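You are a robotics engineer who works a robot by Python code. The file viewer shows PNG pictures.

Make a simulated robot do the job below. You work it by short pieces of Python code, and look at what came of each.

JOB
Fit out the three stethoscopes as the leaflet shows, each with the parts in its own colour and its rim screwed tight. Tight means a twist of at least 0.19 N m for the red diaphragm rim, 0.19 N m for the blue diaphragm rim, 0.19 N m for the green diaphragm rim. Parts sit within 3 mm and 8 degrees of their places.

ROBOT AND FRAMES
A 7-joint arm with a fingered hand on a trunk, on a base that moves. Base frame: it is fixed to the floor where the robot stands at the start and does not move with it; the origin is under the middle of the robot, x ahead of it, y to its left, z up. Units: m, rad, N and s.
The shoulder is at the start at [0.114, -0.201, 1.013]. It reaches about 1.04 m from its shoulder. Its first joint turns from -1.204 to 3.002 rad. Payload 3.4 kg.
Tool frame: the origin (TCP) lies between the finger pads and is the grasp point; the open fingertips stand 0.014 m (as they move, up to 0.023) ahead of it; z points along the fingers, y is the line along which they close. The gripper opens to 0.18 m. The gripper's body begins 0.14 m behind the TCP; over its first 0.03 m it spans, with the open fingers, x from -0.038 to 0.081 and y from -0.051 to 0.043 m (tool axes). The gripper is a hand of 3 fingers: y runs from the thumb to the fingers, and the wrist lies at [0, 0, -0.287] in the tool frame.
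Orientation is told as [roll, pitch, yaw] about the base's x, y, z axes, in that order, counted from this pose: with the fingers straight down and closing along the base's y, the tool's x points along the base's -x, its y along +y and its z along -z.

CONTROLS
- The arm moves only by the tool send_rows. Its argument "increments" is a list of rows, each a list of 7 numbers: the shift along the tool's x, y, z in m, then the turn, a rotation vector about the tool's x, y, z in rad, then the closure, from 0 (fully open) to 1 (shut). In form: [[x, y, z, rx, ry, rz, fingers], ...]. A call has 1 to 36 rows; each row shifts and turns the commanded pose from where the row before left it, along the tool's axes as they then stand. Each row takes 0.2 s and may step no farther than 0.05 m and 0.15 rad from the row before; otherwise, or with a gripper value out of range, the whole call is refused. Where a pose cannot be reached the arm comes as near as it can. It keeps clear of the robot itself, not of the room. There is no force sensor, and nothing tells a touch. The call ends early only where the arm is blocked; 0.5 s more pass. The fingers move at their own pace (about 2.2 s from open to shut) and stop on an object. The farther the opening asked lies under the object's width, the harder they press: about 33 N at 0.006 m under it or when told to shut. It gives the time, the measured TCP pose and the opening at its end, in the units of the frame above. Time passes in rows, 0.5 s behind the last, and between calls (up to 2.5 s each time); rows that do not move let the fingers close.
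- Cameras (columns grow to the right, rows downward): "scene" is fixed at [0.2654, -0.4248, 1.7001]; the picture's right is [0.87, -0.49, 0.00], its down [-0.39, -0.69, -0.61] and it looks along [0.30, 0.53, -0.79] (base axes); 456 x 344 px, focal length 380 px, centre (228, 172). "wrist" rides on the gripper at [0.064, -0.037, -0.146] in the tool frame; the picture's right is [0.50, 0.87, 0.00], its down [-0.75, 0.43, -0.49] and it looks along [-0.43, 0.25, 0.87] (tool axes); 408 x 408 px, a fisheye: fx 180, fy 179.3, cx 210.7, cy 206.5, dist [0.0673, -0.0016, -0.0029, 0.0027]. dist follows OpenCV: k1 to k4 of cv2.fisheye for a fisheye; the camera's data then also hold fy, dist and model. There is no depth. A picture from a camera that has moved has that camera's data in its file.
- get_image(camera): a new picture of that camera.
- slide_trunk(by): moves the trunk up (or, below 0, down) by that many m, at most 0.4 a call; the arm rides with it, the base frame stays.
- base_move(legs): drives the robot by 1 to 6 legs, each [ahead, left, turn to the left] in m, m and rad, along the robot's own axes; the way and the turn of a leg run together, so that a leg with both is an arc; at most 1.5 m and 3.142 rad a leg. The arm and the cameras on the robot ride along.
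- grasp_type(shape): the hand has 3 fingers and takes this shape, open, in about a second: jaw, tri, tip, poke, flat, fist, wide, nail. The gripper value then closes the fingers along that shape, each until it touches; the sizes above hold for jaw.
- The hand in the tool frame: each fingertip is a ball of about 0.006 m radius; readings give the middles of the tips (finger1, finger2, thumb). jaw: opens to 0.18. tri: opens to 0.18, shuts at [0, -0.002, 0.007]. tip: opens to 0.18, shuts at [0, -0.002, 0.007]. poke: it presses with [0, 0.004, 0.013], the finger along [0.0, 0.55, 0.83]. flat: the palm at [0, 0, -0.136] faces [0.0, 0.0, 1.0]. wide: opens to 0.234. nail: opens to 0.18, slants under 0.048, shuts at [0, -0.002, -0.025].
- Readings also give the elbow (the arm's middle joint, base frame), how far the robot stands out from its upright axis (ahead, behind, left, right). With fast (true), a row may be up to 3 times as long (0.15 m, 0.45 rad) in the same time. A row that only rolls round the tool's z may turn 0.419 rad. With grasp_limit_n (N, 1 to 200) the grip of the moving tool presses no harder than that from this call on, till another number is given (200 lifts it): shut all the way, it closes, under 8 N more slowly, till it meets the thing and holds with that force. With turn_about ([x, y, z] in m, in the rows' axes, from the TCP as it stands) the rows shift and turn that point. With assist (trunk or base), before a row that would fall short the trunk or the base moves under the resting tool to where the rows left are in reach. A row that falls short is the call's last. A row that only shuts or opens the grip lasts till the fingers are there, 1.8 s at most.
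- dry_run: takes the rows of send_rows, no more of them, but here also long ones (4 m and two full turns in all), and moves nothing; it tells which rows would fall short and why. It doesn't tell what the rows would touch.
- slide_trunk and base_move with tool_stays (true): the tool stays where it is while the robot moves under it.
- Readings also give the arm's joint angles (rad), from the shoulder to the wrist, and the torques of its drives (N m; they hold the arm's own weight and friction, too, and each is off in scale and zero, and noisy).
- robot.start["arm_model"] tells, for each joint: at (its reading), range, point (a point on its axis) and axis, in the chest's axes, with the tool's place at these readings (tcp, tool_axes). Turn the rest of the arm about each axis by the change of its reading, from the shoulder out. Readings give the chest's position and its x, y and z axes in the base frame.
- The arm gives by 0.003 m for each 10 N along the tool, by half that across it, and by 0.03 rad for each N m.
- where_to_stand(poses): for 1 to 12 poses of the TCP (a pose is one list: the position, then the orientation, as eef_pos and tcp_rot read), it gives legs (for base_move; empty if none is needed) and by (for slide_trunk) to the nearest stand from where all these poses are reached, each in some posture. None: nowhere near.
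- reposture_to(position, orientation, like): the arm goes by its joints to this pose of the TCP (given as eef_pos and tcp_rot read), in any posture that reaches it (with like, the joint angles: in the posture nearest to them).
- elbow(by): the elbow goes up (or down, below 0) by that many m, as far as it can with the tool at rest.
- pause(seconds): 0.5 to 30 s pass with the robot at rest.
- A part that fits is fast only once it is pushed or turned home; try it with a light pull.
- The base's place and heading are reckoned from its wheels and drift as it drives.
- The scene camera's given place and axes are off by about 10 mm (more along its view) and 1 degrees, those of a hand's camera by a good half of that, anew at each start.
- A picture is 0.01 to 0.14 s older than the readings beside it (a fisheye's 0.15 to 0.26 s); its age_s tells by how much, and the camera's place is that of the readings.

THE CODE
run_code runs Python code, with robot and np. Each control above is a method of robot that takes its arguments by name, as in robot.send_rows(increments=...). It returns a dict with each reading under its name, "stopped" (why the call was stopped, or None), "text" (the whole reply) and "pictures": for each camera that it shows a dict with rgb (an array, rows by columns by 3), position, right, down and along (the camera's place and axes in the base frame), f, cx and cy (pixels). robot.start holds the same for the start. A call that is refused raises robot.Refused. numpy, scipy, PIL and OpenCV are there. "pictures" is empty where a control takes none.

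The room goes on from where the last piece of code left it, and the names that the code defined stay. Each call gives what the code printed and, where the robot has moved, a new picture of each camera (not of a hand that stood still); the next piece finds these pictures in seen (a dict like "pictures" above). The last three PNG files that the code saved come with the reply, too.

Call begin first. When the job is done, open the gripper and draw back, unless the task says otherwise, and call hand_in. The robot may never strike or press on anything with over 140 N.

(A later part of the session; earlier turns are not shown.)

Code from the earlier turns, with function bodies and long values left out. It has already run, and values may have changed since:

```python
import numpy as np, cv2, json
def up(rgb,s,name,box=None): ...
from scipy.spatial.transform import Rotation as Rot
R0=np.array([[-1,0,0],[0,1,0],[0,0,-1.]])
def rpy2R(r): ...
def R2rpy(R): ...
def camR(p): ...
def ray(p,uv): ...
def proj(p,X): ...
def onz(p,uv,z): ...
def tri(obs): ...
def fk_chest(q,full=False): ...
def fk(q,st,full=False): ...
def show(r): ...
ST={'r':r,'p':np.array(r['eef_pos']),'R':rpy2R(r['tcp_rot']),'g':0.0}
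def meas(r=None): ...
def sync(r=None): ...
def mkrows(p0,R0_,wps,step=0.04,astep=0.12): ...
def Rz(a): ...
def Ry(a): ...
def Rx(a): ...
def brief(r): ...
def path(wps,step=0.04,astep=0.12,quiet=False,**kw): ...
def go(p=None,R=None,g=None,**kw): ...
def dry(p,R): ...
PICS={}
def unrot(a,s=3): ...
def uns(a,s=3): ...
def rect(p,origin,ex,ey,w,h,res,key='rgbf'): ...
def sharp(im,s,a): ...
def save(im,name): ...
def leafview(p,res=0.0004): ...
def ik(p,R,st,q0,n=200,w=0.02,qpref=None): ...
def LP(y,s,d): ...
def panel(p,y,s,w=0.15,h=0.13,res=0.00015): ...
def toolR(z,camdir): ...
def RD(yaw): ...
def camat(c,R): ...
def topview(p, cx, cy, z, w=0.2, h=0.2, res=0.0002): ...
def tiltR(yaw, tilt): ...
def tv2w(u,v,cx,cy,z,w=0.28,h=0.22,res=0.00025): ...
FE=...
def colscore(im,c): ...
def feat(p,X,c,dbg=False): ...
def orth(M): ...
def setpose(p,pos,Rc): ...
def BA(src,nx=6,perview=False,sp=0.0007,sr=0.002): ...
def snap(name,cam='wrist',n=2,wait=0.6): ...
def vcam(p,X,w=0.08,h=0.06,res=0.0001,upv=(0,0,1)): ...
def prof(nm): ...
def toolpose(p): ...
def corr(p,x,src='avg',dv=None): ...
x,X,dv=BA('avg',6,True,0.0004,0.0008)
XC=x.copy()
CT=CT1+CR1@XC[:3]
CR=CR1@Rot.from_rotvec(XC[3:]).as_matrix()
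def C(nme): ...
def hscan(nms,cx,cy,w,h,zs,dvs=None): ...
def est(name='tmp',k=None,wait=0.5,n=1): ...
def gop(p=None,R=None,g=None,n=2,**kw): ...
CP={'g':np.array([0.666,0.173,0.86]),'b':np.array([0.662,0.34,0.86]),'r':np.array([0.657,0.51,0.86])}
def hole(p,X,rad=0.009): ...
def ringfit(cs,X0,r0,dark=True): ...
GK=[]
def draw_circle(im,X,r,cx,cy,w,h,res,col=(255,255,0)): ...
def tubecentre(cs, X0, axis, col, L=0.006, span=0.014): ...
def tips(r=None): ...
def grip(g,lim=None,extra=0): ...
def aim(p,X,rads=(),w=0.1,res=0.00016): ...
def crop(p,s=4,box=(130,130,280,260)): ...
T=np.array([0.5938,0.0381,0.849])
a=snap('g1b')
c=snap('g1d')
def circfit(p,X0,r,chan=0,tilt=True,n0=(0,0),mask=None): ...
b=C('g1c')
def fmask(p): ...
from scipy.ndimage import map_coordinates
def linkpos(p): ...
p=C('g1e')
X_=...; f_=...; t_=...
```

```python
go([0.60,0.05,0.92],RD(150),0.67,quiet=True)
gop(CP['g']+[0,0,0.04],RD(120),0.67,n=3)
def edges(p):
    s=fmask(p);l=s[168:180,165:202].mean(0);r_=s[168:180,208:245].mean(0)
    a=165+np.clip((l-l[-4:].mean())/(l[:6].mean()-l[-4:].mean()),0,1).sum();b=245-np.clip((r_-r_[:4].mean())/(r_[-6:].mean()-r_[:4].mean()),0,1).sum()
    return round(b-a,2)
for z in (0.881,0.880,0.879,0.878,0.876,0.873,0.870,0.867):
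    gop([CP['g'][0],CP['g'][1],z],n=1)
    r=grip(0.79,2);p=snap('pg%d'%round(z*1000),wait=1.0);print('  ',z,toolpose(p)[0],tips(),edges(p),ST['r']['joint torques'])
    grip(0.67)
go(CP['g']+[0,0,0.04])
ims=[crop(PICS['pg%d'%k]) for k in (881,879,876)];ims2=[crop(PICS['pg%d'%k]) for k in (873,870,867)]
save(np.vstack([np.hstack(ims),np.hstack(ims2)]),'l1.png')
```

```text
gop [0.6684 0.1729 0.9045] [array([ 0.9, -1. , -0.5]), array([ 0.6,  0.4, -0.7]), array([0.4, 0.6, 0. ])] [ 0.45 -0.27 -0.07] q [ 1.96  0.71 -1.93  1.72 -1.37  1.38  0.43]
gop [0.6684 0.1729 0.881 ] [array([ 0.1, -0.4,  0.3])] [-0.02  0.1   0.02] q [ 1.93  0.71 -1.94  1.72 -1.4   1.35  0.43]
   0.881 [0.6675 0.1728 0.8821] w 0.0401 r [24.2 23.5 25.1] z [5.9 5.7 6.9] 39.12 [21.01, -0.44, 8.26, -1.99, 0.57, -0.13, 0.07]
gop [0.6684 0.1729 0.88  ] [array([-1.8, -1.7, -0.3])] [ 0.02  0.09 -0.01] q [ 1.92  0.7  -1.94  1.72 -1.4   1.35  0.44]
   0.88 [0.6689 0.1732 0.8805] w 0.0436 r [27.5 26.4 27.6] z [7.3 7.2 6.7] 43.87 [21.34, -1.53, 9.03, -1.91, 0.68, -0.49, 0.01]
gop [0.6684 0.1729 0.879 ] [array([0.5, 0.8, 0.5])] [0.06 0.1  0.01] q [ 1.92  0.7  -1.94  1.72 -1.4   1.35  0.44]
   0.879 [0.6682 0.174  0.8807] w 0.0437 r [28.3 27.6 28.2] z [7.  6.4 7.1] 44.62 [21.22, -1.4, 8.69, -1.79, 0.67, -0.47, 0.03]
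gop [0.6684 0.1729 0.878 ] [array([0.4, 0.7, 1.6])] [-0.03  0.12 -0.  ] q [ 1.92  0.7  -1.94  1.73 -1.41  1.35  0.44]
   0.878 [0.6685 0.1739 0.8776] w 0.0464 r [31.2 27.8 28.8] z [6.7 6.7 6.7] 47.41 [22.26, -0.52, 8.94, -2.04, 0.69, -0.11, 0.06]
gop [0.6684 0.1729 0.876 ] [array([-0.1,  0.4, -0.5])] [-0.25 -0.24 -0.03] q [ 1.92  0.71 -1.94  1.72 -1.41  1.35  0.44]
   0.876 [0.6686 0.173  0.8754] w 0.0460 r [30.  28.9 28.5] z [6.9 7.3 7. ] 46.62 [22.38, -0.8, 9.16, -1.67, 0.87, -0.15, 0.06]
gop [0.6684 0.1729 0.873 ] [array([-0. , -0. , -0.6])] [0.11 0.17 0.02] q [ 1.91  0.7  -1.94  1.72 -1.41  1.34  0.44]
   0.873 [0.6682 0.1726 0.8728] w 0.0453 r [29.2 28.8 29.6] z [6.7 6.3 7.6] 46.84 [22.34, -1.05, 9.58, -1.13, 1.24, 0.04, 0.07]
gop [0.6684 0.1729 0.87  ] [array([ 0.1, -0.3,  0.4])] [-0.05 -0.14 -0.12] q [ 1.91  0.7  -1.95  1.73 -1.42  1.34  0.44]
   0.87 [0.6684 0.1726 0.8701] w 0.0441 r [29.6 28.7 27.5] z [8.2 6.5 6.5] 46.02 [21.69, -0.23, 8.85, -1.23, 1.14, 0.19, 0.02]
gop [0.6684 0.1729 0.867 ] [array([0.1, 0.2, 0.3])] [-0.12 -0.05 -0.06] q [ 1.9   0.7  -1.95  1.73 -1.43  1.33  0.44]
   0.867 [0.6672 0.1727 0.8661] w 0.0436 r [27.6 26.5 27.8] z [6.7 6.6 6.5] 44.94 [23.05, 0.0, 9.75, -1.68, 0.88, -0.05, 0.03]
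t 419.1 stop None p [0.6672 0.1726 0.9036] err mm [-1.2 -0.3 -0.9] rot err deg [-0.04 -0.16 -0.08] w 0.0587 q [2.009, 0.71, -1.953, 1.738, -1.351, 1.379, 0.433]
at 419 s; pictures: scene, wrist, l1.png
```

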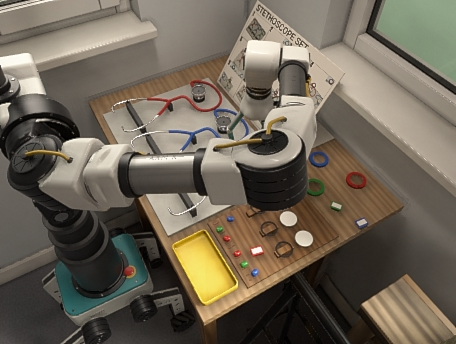

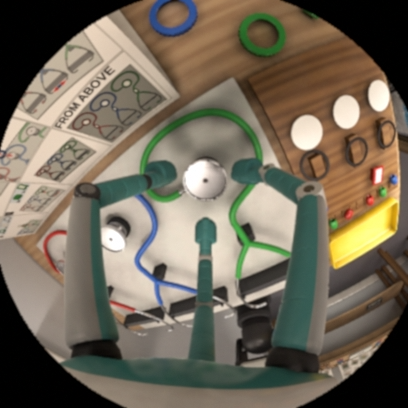

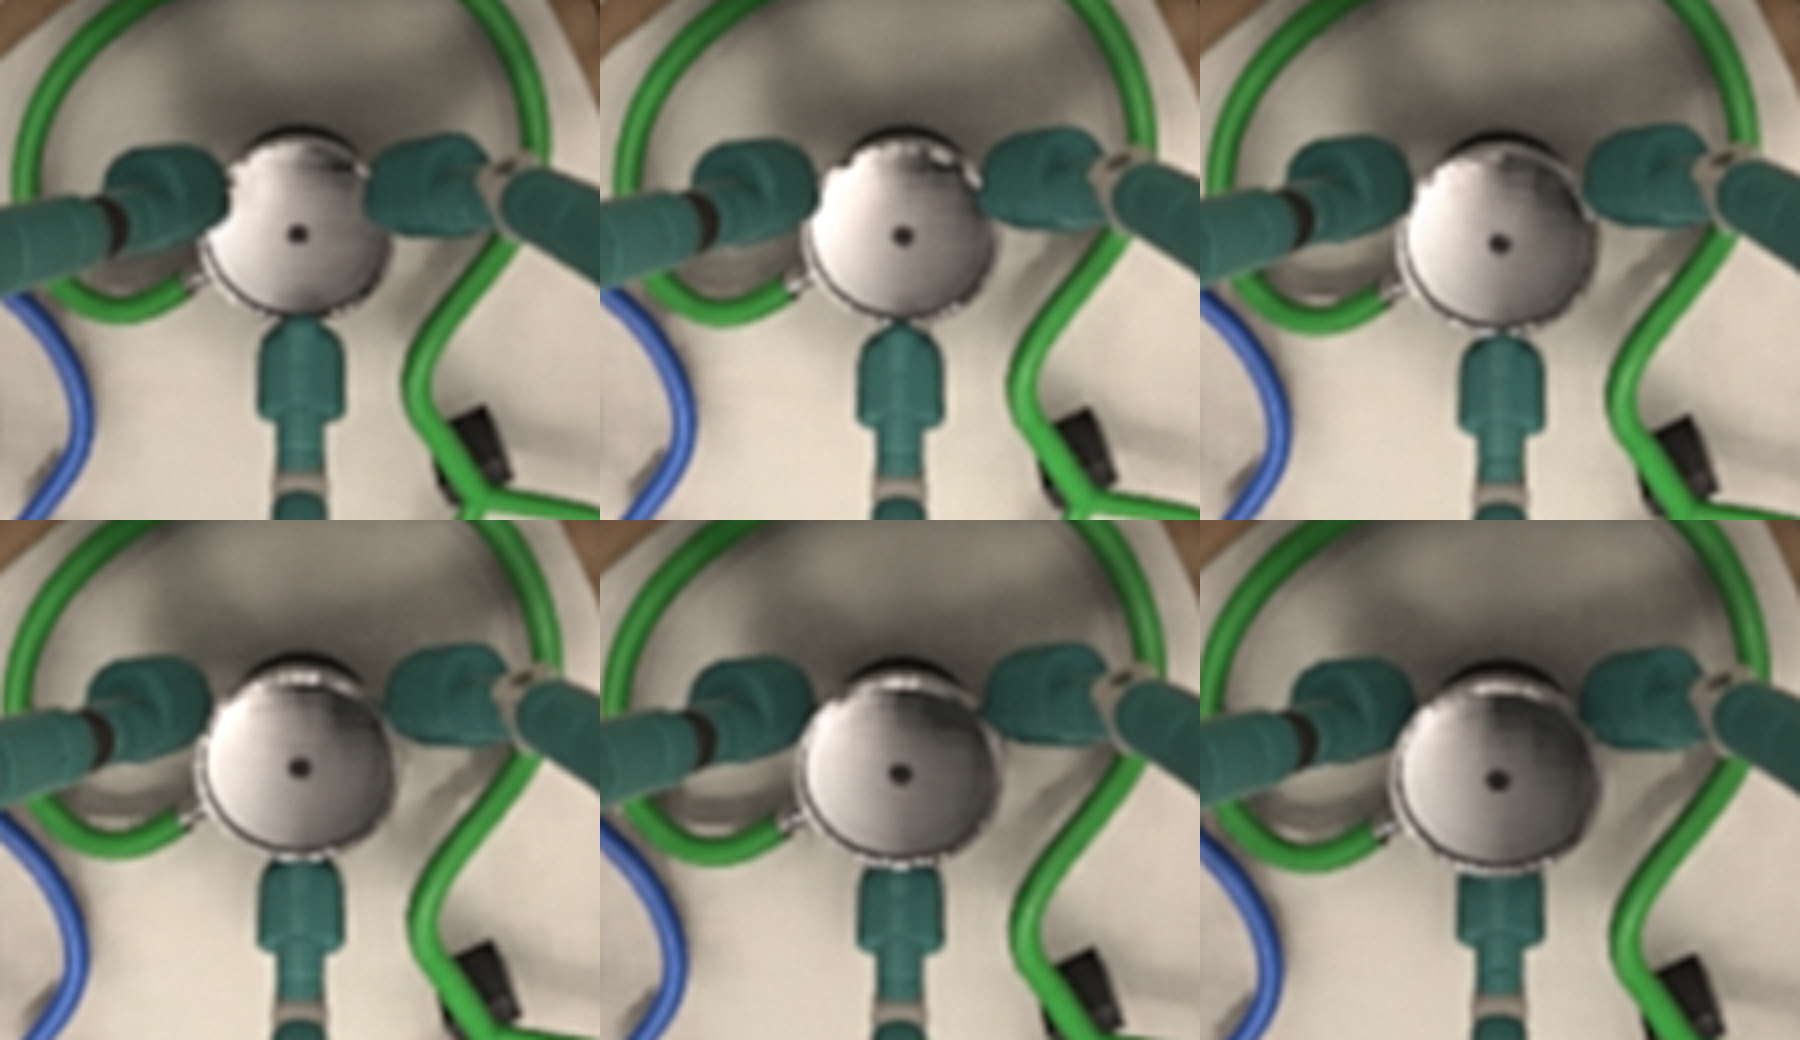

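```python
def toolcam(p):
    return setpose(p,CT,CR)
p=toolcam(PICS['jaw90'])
im=rect(p,np.array([0,-0.07,-0.08]),[0,1,0],[0,0,1],0.07,0.11,0.0002)
im=np.clip(sharp(im,5,0.8)*1.4,0,255).astype(np.uint8).copy()
cv2.circle(im,(int((-0.0155+0.07)/0.0002),int((0.007+0.08)/0.0002)),31,(255,255,0),1)
ps=PICS['pj90'];tp,tR=ps['tp'],ps['tR']
im2=np.clip(sharp(rect(ps,tp+tR@np.array([0,-0.07,-0.07]),tR[:,1],tR[:,2],0.07,0.11,0.0002),4,.8)*1.4,0,255)
save(np.hstack([im,im2]),'l1.png')
ims=[]
for i,(yaw,t,P) in enumerate(((150,0,[0.585,0.04,0.90]),(60,20,[0.605,0.06,0.90]),(-10,20,[0.63,0.04,0.90]),(240,0,[0.605,0.02,0.90]))):
    go(np.array(P)+[0,0,0.03],tiltR(yaw,t),0.5,quiet=True);go(P,quiet=True);p=C(snap('gk%d'%i,wait=0.9));ims.append(sharp(vcam(p,[0.608,0.038,0.838],0.08,0.08,0.0002,upv=(1,0,0) if i in(0,) else (0,0,1)),5,1)*1.5)
save(np.hstack(ims),'l2.png')
```

```text
at 438 s; pictures: scene, wrist, l1.png, l2.png
```

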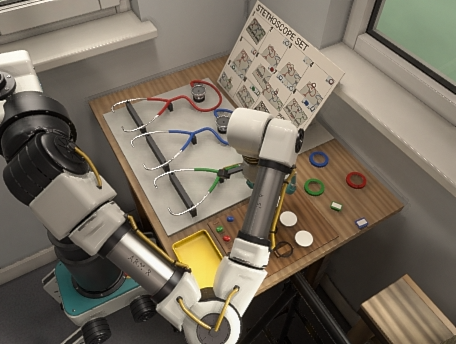

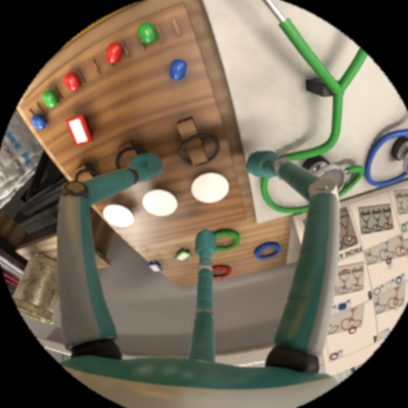

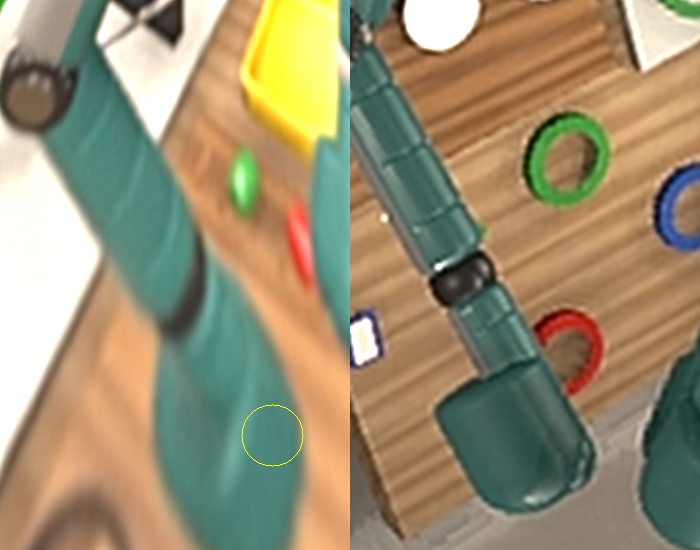

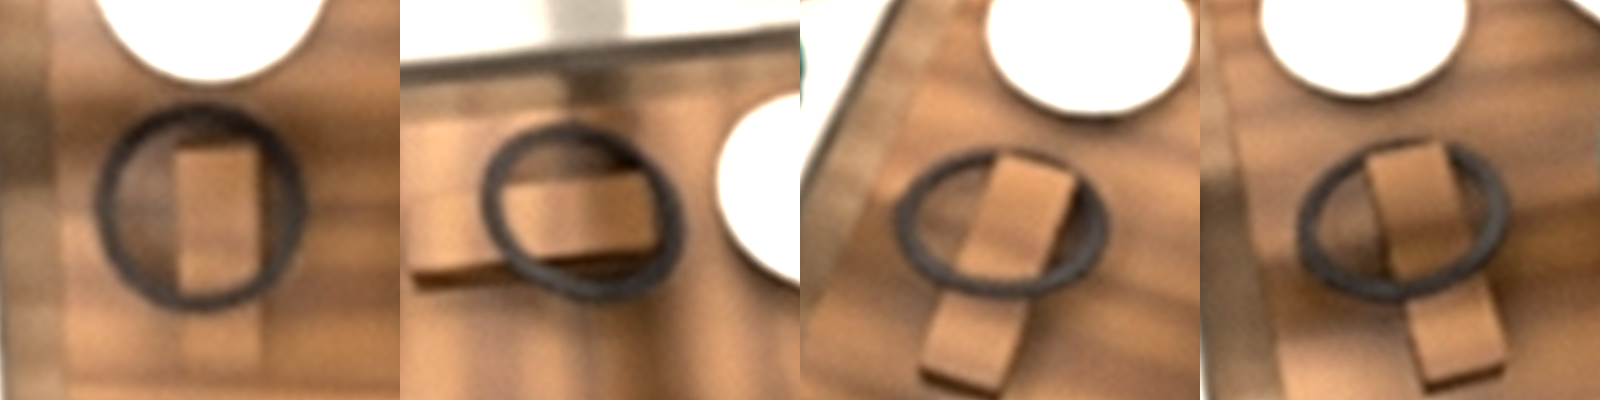

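```python
from scipy.optimize import minimize
def circfitN(cs,X0,r,n0=(0,0),tilt=True,sign=1,dr=0.0035):
    a=np.linspace(0,2*np.pi,120,endpoint=False);gs=[np.log(cv2.GaussianBlur(p['rgbf'].max(2),(0,0),0.6)+10) for p in cs]
    def pts(z,rr):
        Rr=Rot.from_rotvec([z[3]/20,z[4]/20,0]).as_matrix() if tilt else np.eye(3)
        return z[:3]/1000+np.c_[rr*np.cos(a),rr*np.sin(a),0*a]@Rr.T
    def cost(z):
        s=0
        for p,g in zip(cs,gs):
            for rr,wt in ((r,1),(r-dr,-.5),(r+dr,-.5)):
                uv=proj(p,pts(z,rr));s+=wt*map_coordinates(g,[uv[:,1],uv[:,0]],order=1).mean()
        return sign*s/len(cs)
    s=minimize(cost,np.r_[np.array(X0)*1000,n0[0]*20,n0[1]*20],method='Powell',options={'xtol':0.01,'ftol':1e-7})
    return s.x[:3]/1000,s.x[3:]/20,s.fun,pts(s.x,r)
cs=[C('gk%d'%i) for i in range(4)]
X_,t_,f_,pp=circfitN(cs,[0.608,0.038,0.838],0.0193,(-0.1,0.25));print(X_,np.degrees(t_),f_);print(pp[::15])
for g_ in GK[1:]:
    print(circfitN([C('gk0'),C('gk1'),C('gk3'),C('e0'),C('e7')],g_,0.0193)[:3])
c=corr(PICS['e7'],XC,dv=dv['e7'])
im=np.clip(sharp(topview(c,0.59,-0.06,0.840,0.16,0.18,0.0002),5,1.0),0,255).astype(np.uint8).copy()
def w2p(X,cx,cy,w,h,res): return (int(((cy+w/2-X[1])/res-.5)*16),int(((cx+h/2-X[0])/res-.5)*16))
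def draw_fingers(im,T,az0,rin,cx,cy,w,h,res):
    for az in (az0,az0+120,az0+240):
        Rr=Rz(az);poly=np.array([[0,0],[2,4],[6,7],[18,7],[23,3],[23,-3],[18,-7],[6,-7],[2,-4]])/1000+[rin,0]
        pts=[w2p(T+Rr@np.r_[q,0],cx,cy,w,h,res) for q in poly];cv2.polylines(im,[np.array(pts)],True,(0,255,255),1,cv2.LINE_AA,4)
draw_fingers(im,GK[2]+[0,0.0025,0],270,0.027,0.59,-0.06,0.16,0.18,0.0002)
save(im,'l1.png')
```

```text
[0.6053 0.0382 0.8353] [-9.8824 14.9316] -0.28655368
[[0.6239 0.0377 0.8304]
 [0.6182 0.0513 0.8295]
 [0.6048 0.0572 0.8321]
 [0.5918 0.0519 0.8365]
 [0.5866 0.0386 0.8403]
 [0.5924 0.025  0.8411]
 [0.6057 0.0191 0.8386]
 [0.6188 0.0244 0.8342]]
(array([ 0.5961, -0.0318,  0.84  ]), array([-0.009 ,  0.0311]), np.float32(-0.29672042))
(array([ 0.5978, -0.098 ,  0.8404]), array([-0.0084, -0.0012]), np.float32(-0.2133154))
at 438 s; pictures: l1.png
```

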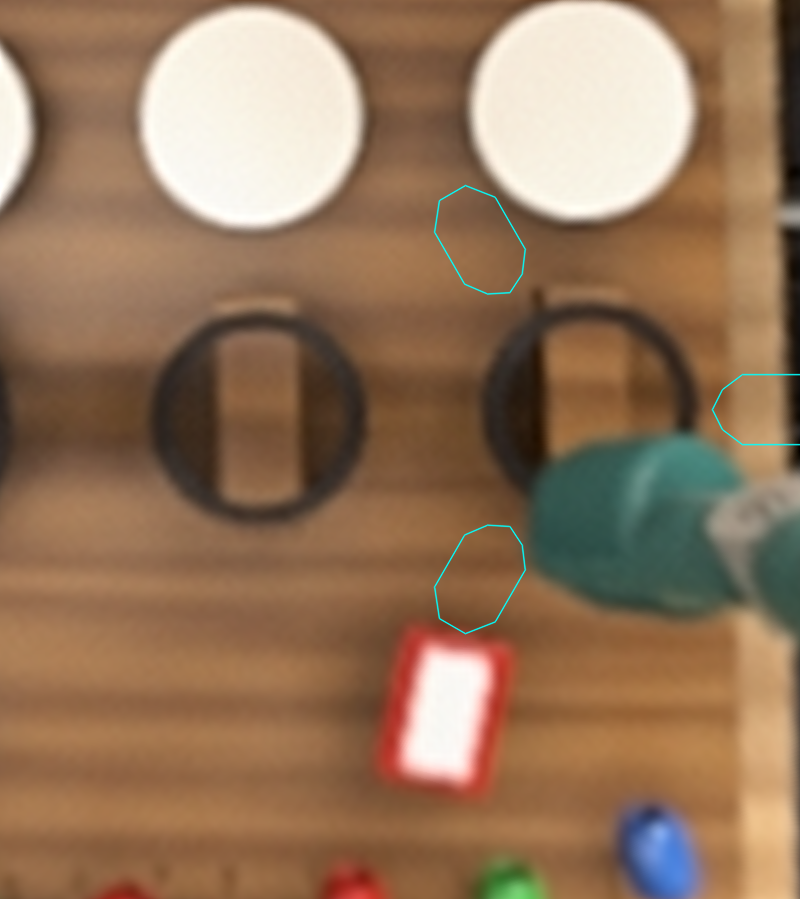

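```python
def gw(w): return 1-w/180.
GK[1]=np.array([0.5962,-0.0319,0.8403]);GK[2]=np.array([0.5979,-0.098,0.8404])
go([0.60,-0.05,0.92],RD(120),gw(48),quiet=True)
T=np.array([0.5979,-0.0965,0.8487])
gop(T+[0,0,0.02],RD(120),gw(48),n=3)
def look_ring(nm,X,r=0.0193,**kw):
    p=C(snap(nm));Xf,t,f,_=circfitN([p],X,r,tilt=False,**kw)
    d=Xf-p['position'];Xz=p['position']+d*(X[2]-p['position'][2])/d[2]
    print(nm,'fit',Xf,'at z',Xz,'rel TCP mm',np.round((Xz-p['P'])*1000,1),tips());return p,Xz
p,Xz=look_ring('g3a',GK[2])
gop(T+[0,0,0.007],n=1,step=0.006);p,Xz=look_ring('g3b',GK[2])
save(np.hstack([crop(PICS['g3a'],5),crop(p,5)])*1.4,'l1.png')
```

```text
t 445.4 stop stopped in row 23: the arm was blocked; the commanded pose is now the measured one p [ 0.5808 -0.0346  0.8492] err mm [-17.1  61.9 -19.5] rot err deg [  7.32  -2.76 -29.05] w 0.0468 q [0.548, 1.255, -0.374, 1.984, -1.74, 1.656, 0.508]
t: 445.4
eef_pos: [0.5808, -0.0346, 0.8492]
tcp_rot: [-0.08, -0.109, 1.591]
gripper_width: 0.0468
shape: jaw
fingertips: [[0.0316, 0.0161, 0.0076], [0.0096, 0.0164, -0.002], [0.0003, -0.037, 0.0079]]
joint angles: [0.548, 1.255, -0.374, 1.984, -1.74, 1.656, 0.508]
joint torques: [6.75, 15.62, 3.55, -0.01, -0.52, 2.27, 0.29]
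elbow: [0.2719, -0.2629, 1.0692]
joints allow a turn about the tool's z of: [2.618, -3.491]
trunk travel left (down, up): [-0.279, 0.263]
robot x, y, heading: [0.1438, 0.2984, -0.009]
stands out: [0.514, 0.276, 0.248, 0.649]
chest position: [0.1703, 0.2942, 1.1724]
chest axes: [[0.9958, -0.0044, -0.0913], [0.0048, 1.0, 0.0046], [0.0913, -0.005, 0.9958]]
stopped in row 23: the arm was blocked; the commanded pose is now the measured one
gop [ 0.5979 -0.0965  0.8687] [array([ 43.9, 169.9, -22.4]), array([ 4.5, 11.5,  0.4]), array([-3.3, -4.3, -3.5])] [0.18 0.9  0.32] q [ 0.71  1.24 -0.45  1.84 -1.79  1.83 -0.11]
g3a fit [ 0.5963 -0.1024  0.8315] at z [ 0.5993 -0.1041  0.8404] rel TCP mm [  0.7  -7.9 -27.7] w 0.0468 r [30.2 29.8 29.9] z [6.9 7.3 7.8]
gop [ 0.5979 -0.0965  0.8557] [array([ 0.4, -0.5,  0.6])] [-0.2   0.08 -0.23] q [ 0.68  1.25 -0.45  1.84 -1.79  1.79 -0.13]
g3b fit [ 0.591  -0.0975  0.819 ] at z [ 0.5987 -0.1022  0.8404] rel TCP mm [  0.5  -5.1 -14.8] w 0.0468 r [30.2 29.8 29.9] z [6.9 7.3 7.8]
at 452 s; pictures: scene, wrist, l1.png
```

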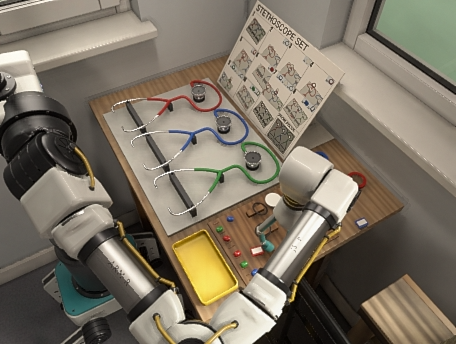

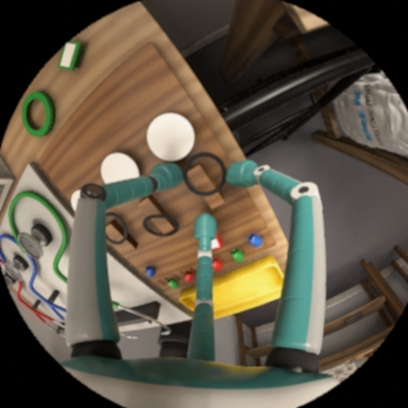

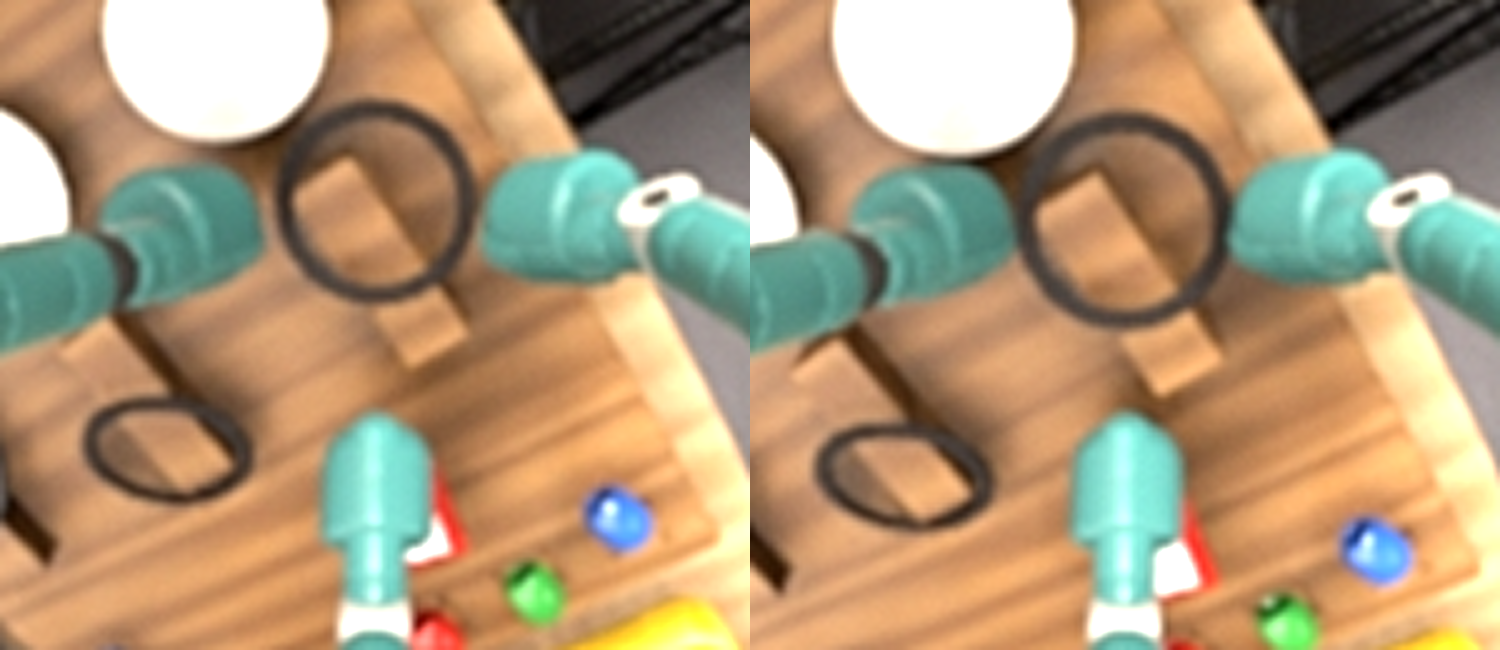

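```python
print(PICS['gk3']['st']['tcp_rot'],PICS['gk3']['st']['joint angles'],PICS['gk3']['tp'],PICS['gk3']['cmd'][0])
class Off(Exception): pass
def yawof(R): 
    M=R@R0.T;return np.degrees(np.arctan2(M[1,0],M[0,0]))
def path(wps,step=0.04,astep=0.12,quiet=False,tol=0.009,atol=2.5,check=True,**kw):
    mp,mR=meas()
    if check and (np.linalg.norm(mp-ST['p'])>max(tol,0.012) or np.degrees(Rot.from_matrix(mR@ST['R'].T).magnitude())>max(atol,4)):
        brief(ST['r']);raise Off('start pose mismatch')
    rows=mkrows(ST['p'],ST['R'],wps,step,astep)
    roll=np.cumsum([r_[5] for r_ in rows]);q7=ST['r']['joint angles'][6]
    big=np.abs(np.array(rows)[:,:3]).sum()>0.06 or np.abs(np.array(rows)[:,3:6]).sum()>0.3
    if big:
        dr=robot.dry_run(increments=mkrows(ST['p'],ST['R'],wps,0.1,0.3))['text']
        if not dr.startswith('every row is in reach'): print(dr);raise Off('dry run')
    p=ST['p'].copy();R=ST['R'].copy()
    for i in range(0,len(rows),36):
        r=robot.send_rows(increments=rows[i:i+36],**kw);ST['r']=r
        for r_ in rows[i:i+36]: p=p+R@np.array(r_[:3]);R=R@Rot.from_rotvec(r_[3:6]).as_matrix()
        ST['p']=p.copy();ST['R']=R.copy();ST['g']=rows[i:i+36][-1][6]
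        mp,mR=meas(r)
        bad=check and (np.linalg.norm(mp-p)>tol or np.degrees(Rot.from_matrix(mR@R.T).magnitude())>atol)
        if r['stopped'] or 'short' in r['text'] or bad:
            brief(r);print(r['text'][-400:])
            if r['stopped'] or 'short' in r['text']: sync()
            raise Off('move fell short, was blocked or is off')
    if not quiet: brief(r)
    return r
def goy(p,yaw,g=None,tilt=0,**kw):
    # straight-down move whose roll goes the way joint 7 allows (yaw in -40..300 about 150)
    y0=(yawof(ST['R'])+50)%360-50;n=int(np.ceil(abs(yaw-y0)/80+1e-6));p=np.array(p,float);g=ST['g'] if g is None else g
    return path([(ST['p']+(p-ST['p'])*(i+1)/n,tiltR(y0+(yaw-y0)*(i+1)/n,tilt*(i+1)/n),g) for i in range(n)],**kw)
go(ST['p']+[0,0,0.06],step=0.02)
goy([0.54,-0.03,0.92],150,0.3)
p=C(snap('dmg',wait=1));show(ST['r'])
im=np.clip(sharp(topview(p,0.57,-0.03,0.838,0.24,0.24,0.00022),5,1.0),0,255).astype(np.uint8).copy()
for f,(c,Xx) in FE.items():
    o=feat(p,Xx,c)
    if o is not None: print(f,np.round((onz(p,o[0],Xx[2])-Xx)*1000,1))
save(im,'l1.png')
```

```text
[0.197, -0.172, -0.805] [0.681, 0.934, -0.321, 2.115, -2.061, 1.918, 3.021] [0.6306 0.0343 0.8806] [0.605 0.02  0.9  ]
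t 453.1 stop None p [ 0.5989 -0.0974  0.9157] err mm [ 1.  -0.9 -0. ] rot err deg [ 0.11 -0.07  0.26] w 0.0468 q [0.869, 1.269, -0.518, 1.833, -1.717, 1.892, -0.106]
t 454.7 stop None p [ 0.54   -0.0319  0.9206] err mm [ 0.  -1.9  0.6] rot err deg [-0.08 -0.02  0.  ] w 0.1274 q [0.85, 1.285, -0.522, 2.091, -1.637, 1.894, -0.372]
stopped None
t 455.7
eef_pos [0.5401, -0.0319, 0.9208]
tcp_rot [0.001, -0.001, 2.618]
gripper_width 0.1274
joint angles [0.85, 1.285, -0.522, 2.089, -1.635, 1.895, -0.372]
joint torques [12.44, 12.65, 8.25, 0.14, 0.79, -0.08, 0.04]
elbow [0.2927, -0.2636, 1.1005]
trunk travel left (down, up) [-0.279, 0.263]
robot x, y, heading [0.1425, 0.3007, 0.001]
stands out [0.496, 0.276, 0.249, 0.654]
chest position [0.1743, 0.2966, 1.172]
chest axes [[0.9956, -0.0016, -0.0942], [0.0022, 1.0, 0.0055], [0.0942, -0.0057, 0.9955]]
tipB1 [ 0.2 -0.1  0. ]
tipG1 [-0.2  0.1  0. ]
tipR2 [-0.  -0.6  0. ]
tipG2 [ 0.1 -0.8  0. ]
tipB2 [ 0.1 -0.9  0. ]
tagR [ 0.1 -0.7  0. ]
d1 [0.2 2.3 0. ]
d2 [ 2.3 -0.9  0. ]
d3 [ 0.4 -0.7  0. ]
at 456 s; pictures: scene, wrist, l1.png
```

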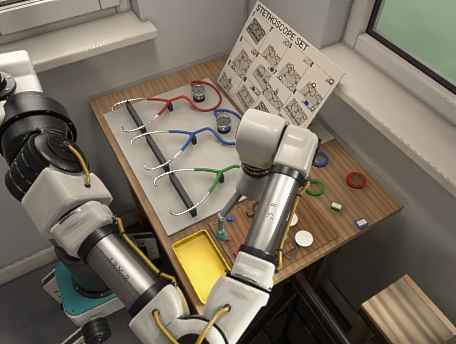

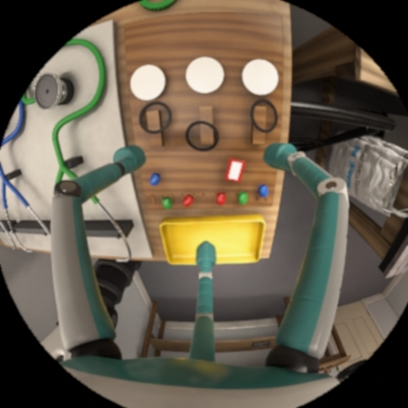

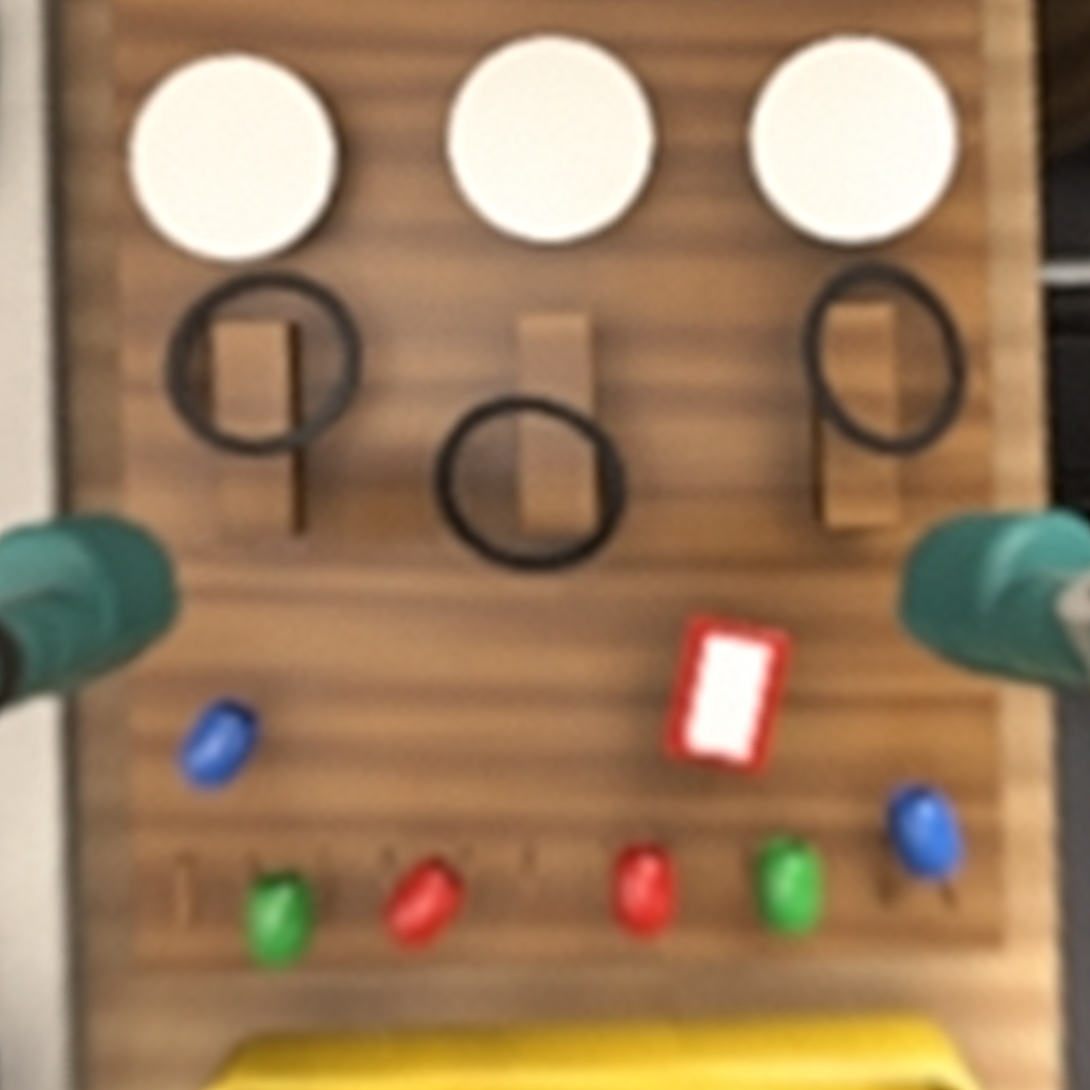

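```python
r=robot.elbow(by=0.12);ST['r']=r;brief(r);print(r['elbow']);est(k=1)
nm=[]
for i,(yaw,t,P) in enumerate(((150,0,[0.575,-0.03,0.905]),(235,0,[0.595,-0.04,0.905]),(150,20,[0.56,-0.03,0.915]),(60,20,[0.595,0.0,0.915]),(0,20,[0.63,-0.03,0.915]))):
    goy(np.array(P)+[0,0,0.03],yaw,0.35,tilt=t,quiet=True) if t==0 else go(np.array(P)+[0,0,0.03],tiltR(yaw,t),0.35,quiet=True)
    gop(P,n=1);snap('gq%d'%i,wait=0.9);nm.append('gq%d'%i)
cs=[C(n_) for n_ in nm]
GP=[]
for X0,n0 in (([0.605,0.031,0.835],(0.15,0.25)),([0.579,-0.026,0.835],(-0.15,-0.25)),([0.606,-0.103,0.835],(0.15,0.25))):
    X_,t_,f_,pp=circfitN(cs,X0,0.0193,n0);GP.append((X_,t_));print(X_,np.degrees(t_),f_,'low az',3*pp[:,2].argmin(),pp[:,2].min(),pp[:,2].max())
ims=[]
for c in cs[:4]:
    im=cv2.resize(c['rgbf'],None,fx=4,fy=4,interpolation=cv2.INTER_CUBIC).clip(0,255).astype(np.uint8)
    for X_,t_ in GP:
        a=np.linspace(0,6.283,24);uv=proj(c,X_+np.c_[0.0193*np.cos(a),0.0193*np.sin(a),0*a]@Rot.from_rotvec([*t_,0]).as_matrix().T)
        for u,v in uv: cv2.circle(im,(int(u*4+1.5),int(v*4+1.5)),1,(0,255,255),-1)
    u,v=proj(c,[0.596,-0.03,0.835]);u=int(np.clip(u*4,420,1200));v=int(np.clip(v*4,400,1200));ims.append(im[v-400:v+400,u-400:u+400])
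save(np.vstack([np.hstack(ims[:2]),np.hstack(ims[2:])]),'l1.png')
```

```text
t 458.6 stop None p [ 0.5391 -0.031   0.9197] err mm [-0.9 -1.  -0.3] rot err deg [-0.02  0.08  0.  ] w 0.1274 q [1.824, 1.4, -1.707, 2.077, -1.532, 1.592, -0.375]
[0.2798, -0.2718, 1.2035]
gop [ 0.575 -0.03   0.905] [array([ 1.8,  0.2, -1.9])] [-0.01 -0.03  0.05] q [ 1.8   1.33 -1.67  1.99 -1.53  1.59 -0.4 ]
gop [ 0.595 -0.04   0.905] [array([-1.3, -0.3,  0.6])] [ 0.21  0.04 -0.11] q [ 1.86  1.31 -1.73  1.92 -1.52  1.59 -1.92]
gop [ 0.56  -0.03   0.915] [array([-1.2, -0.5,  0.3])] [0.15 0.1  0.03] q [ 1.81  1.16 -1.75  1.73 -1.34  1.82 -0.48]
gop [0.595 0.    0.915] [array([-0.6,  0.4, -0.7])] [-0.07  0.29 -0.01] q [ 1.73  1.4  -1.65  1.86 -1.26  1.4   0.94]
gop [ 0.63  -0.03   0.915] [array([ 1.4,  0.1, -0.6])] [ 0.04 -0.09  0.34] q [ 1.7   1.49 -1.57  2.02 -1.55  1.26  2.1 ]
[0.6095 0.0329 0.8347] [ 2.9003 15.8103] -0.30365786 low az 351 0.8293134616836182 0.8399979129595543
[ 0.5821 -0.0258  0.835 ] [ -8.2224 -16.2504] -0.42158484 low az 153 0.8289356298370554 0.840999524547005
[ 0.6101 -0.1044  0.8364] [20.518 11.755] -0.27555585 low az 300 0.8286437028997773 0.8441259404562189
at 486 s; pictures: scene, wrist, l1.png
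```

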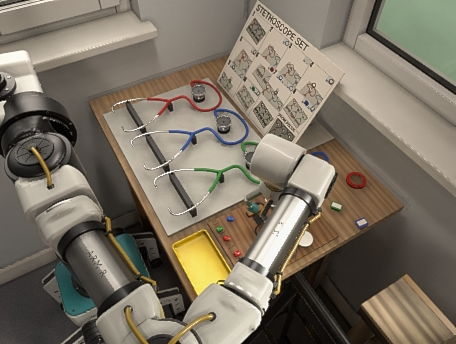

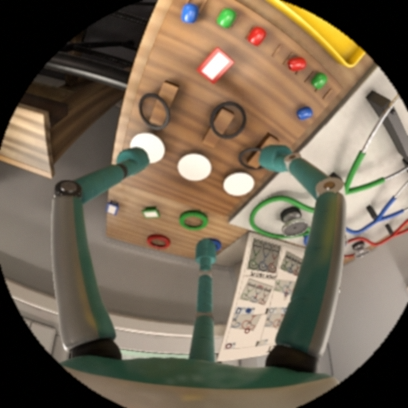

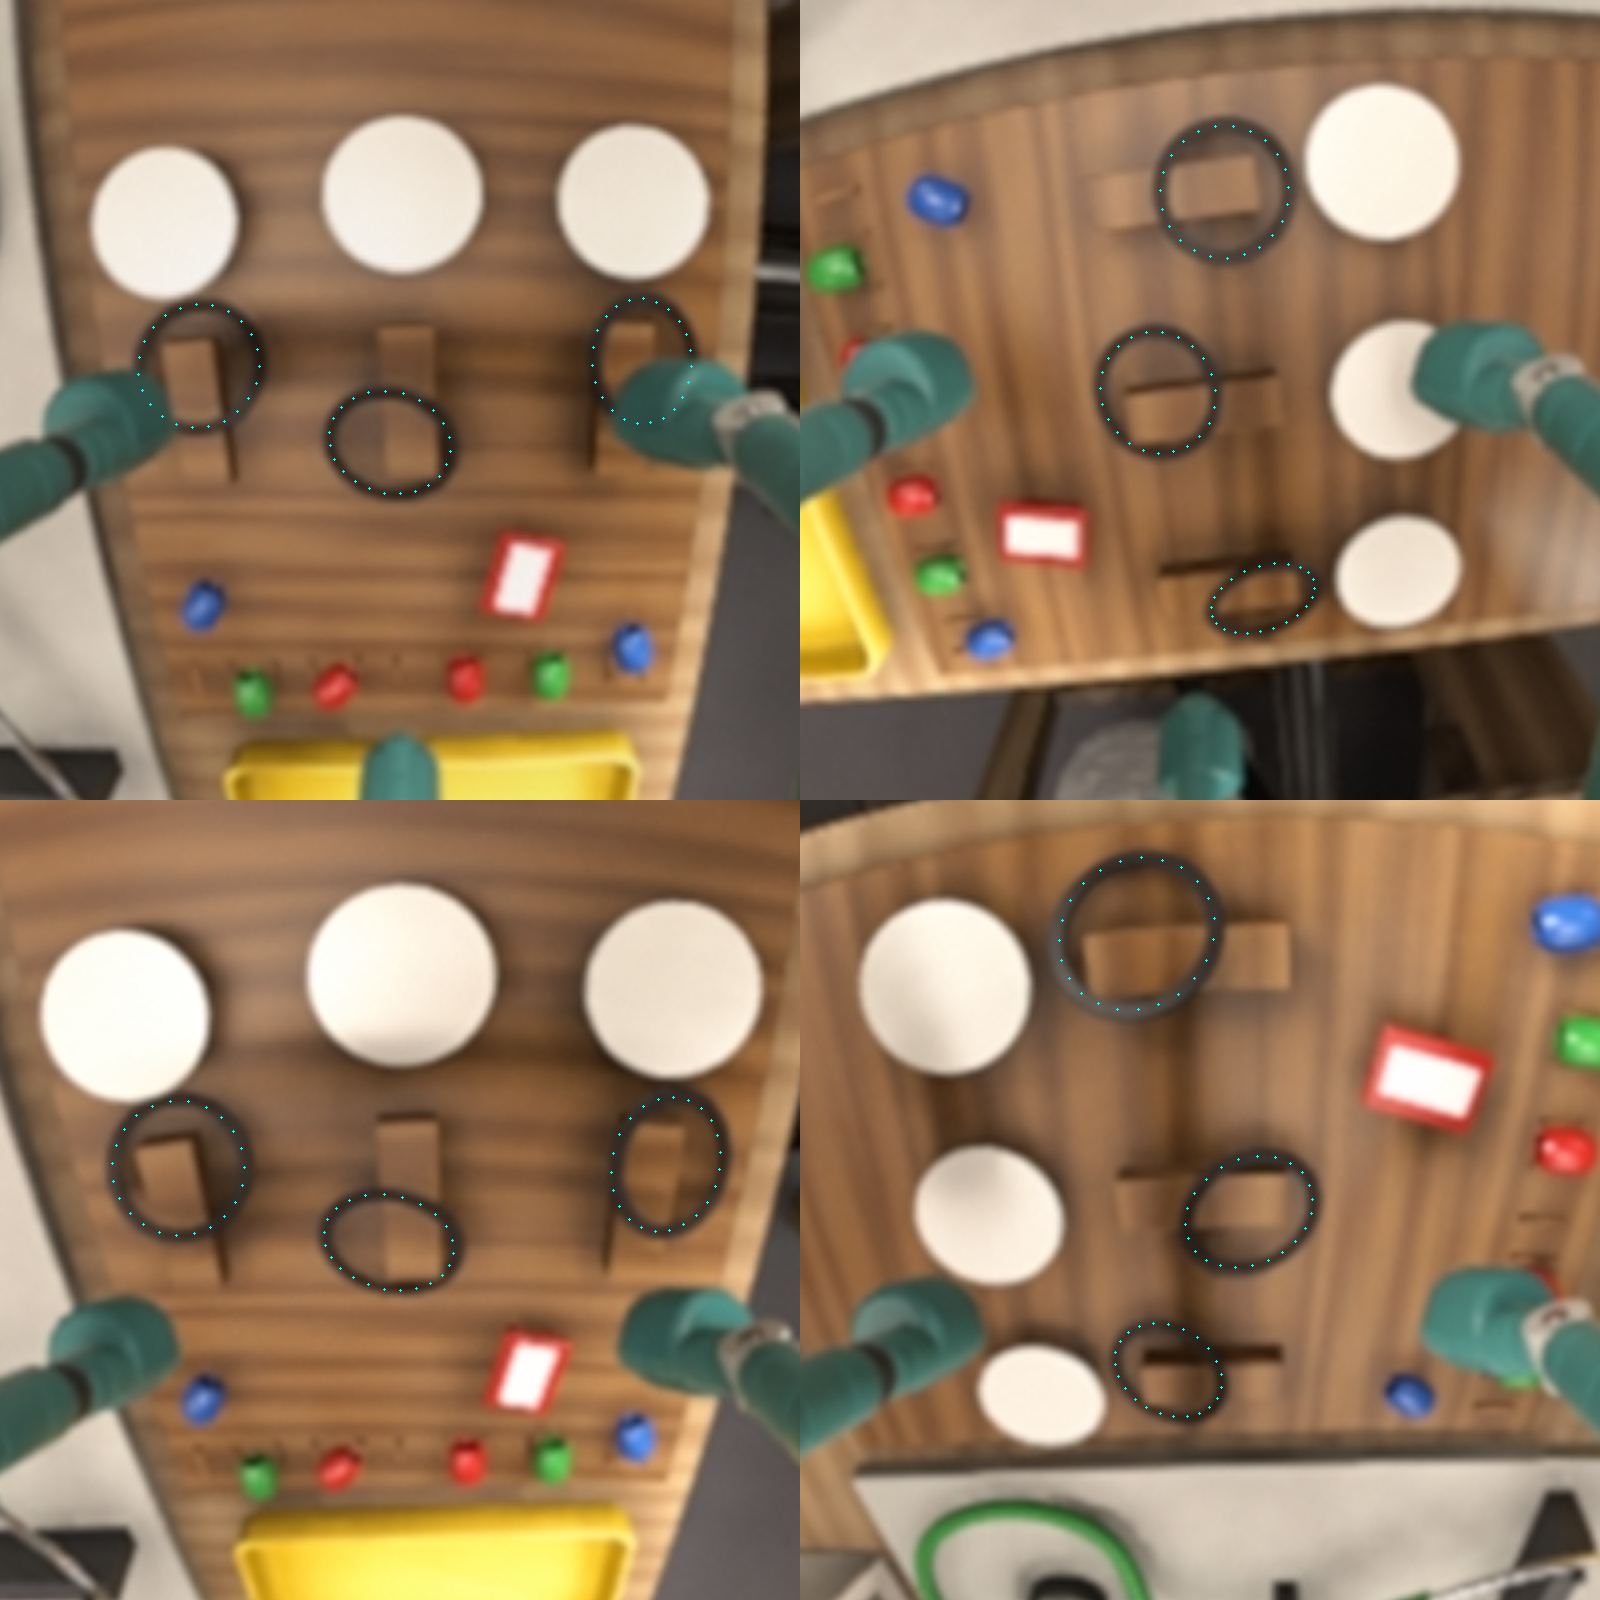

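```python
go([0.63,0.05,0.95],RD(60),quiet=True)
r=robot.grasp_type(shape='nail');ST['r']=r;ST['g']=0
goy(CP['g']+[0,0,0.06],120,gw(55),quiet=True)
gop(CP['g']+[0,0,0.02],RD(120),gw(55),n=3);print(tips())
for z in (0.854,0.852,0.850,0.848,0.845,0.842):
    gop([CP['g'][0],CP['g'][1],z],n=1)
    r=grip(gw(41),2);p=snap('pn%d'%round(z*1000),wait=1.0);print('  ',z,toolpose(p)[0],tips(),ST['r']['joint torques'])
    grip(gw(55));print('      open',tips(),ST['r']['joint torques'])
go(CP['g']+[0,0,0.04])
ims=[crop(PICS['pn%d'%k]) for k in (854,852,850)];ims2=[crop(PICS['pn%d'%k]) for k in (848,845,842)]
save(np.vstack([np.hstack(ims),np.hstack(ims2)]),'l1.png')
```

```text
gop [0.6684 0.1729 0.8845] [array([-0.6, -0.9, -0.4]), array([-0.9,  0.1,  0.7]), array([-0.9,  0. ,  0.7])] [-0.25  0.04 -0.1 ] q [ 1.71  0.74 -1.63  1.72 -1.55  1.54  0.44]
w 0.0552 r [33.7 33.5 34. ] z [-14.5 -15.2 -15.5]
gop [0.6684 0.1729 0.854 ] [array([0.6, 0.1, 0.5])] [ 0.18 -0.06  0.26] q [ 1.69  0.74 -1.65  1.73 -1.57  1.5   0.45]
   0.854 [0.6686 0.1728 0.8542] w 0.0410 r [27.3 26.2 27. ] z [-24.8 -24.6 -25.3] [22.13, 0.68, 9.35, -0.49, 0.85, -0.08, 0.04]
      open w 0.0553 r [33.1 33.5 33.7] z [-15.6 -15.1 -15.7] [22.16, 0.62, 9.53, -0.47, 0.89, -0.09, 0.03]
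gop [0.6684 0.1729 0.852 ] [array([ 1. ,  1. , -0.4])] [ 0.21 -0.03  0.29] q [ 1.68  0.74 -1.65  1.72 -1.57  1.51  0.46]
   0.852 [0.6685 0.1728 0.8518] w 0.0401 r [27.  27.4 27.3] z [-24.8 -24.  -24.1] [22.08, 1.05, 9.5, -0.54, 0.86, -0.09, 0.04]
      open w 0.0547 r [28.8 34.5 34.8] z [-16.4 -14.9 -15. ] [16.44, 1.83, 4.51, -0.7, -0.11, 0.42, 0.11]
gop [0.6684 0.1729 0.85  ] [array([ 0.1,  0.5, -0.4])] [-0.14  0.24 -0.24] q [ 1.68  0.75 -1.65  1.73 -1.58  1.5   0.46]
   0.85 [0.6692 0.1725 0.8495] w 0.0421 r [28.1 27.9 27.6] z [-23.5 -23.4 -24.2] [21.81, 0.95, 9.52, -0.79, 0.68, -0.4, 0.06]
      open w 0.0557 r [33.6 33.3 33.5] z [-13.8 -13.6 -15. ] [22.58, 1.26, 9.47, -0.37, 0.85, -0.11, 0.02]
gop [0.6684 0.1729 0.848 ] [array([ 0.3, -0.9,  0.5])] [ 0.08 -0.3  -0.24] q [ 1.68  0.74 -1.65  1.73 -1.58  1.5   0.46]
   0.848 [0.6691 0.1721 0.8485] w 0.0451 r [29.3 28.5 28.9] z [-23.8 -23.7 -23.2] [22.23, 0.37, 9.77, -0.36, 0.83, -0.31, 0.04]
      open w 0.0548 r [32.5 33.  33.7] z [-15.2 -15.  -15.2] [21.62, 1.48, 9.35, -0.44, 0.76, -0.09, 0.1]
gop [0.6684 0.1729 0.845 ] [array([ 0.7,  0.2, -0.1])] [-0.34 -0.12  0.38] q [ 1.67  0.74 -1.65  1.72 -1.58  1.5   0.46]
   0.845 [0.668  0.1724 0.8451] w 0.0474 r [30.5 28.6 30.7] z [-22.8 -24.5 -23.5] [22.87, 0.67, 9.89, -0.18, 0.99, -0.18, 0.02]
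      open w 0.0552 r [33.5 34.3 34.6] z [-14.7 -15.1 -14.7] [22.21, 1.07, 9.18, -0.38, 0.85, -0.06, 0.04]
gop [0.6684 0.1729 0.842 ] [array([-0.4, -0.2, -1.2])] [-0.02  0.41 -0.22] q [ 1.67  0.75 -1.65  1.73 -1.59  1.49  0.47]
   0.842 [0.6681 0.1747 0.842 ] w 0.0486 r [30.3 28.3 28.9] z [-23.1 -23.8 -23.9] [22.4, 0.68, 10.17, 0.0, 1.03, -0.28, 0.03]
      open w 0.0550 r [33.2 33.3 33.9] z [-14.9 -14.7 -15. ] [21.61, 1.54, 9.35, -0.49, 0.83, -0.11, 0.02]
t 525.9 stop None p [0.6686 0.1756 0.904 ] err mm [ 0.2  2.7 -0.5] rot err deg [ 0.21 -0.14 -0.19] w 0.055 q [1.745, 0.745, -1.597, 1.735, -1.517, 1.583, 0.466]
at 526 s; pictures: scene, wrist, l1.png
```

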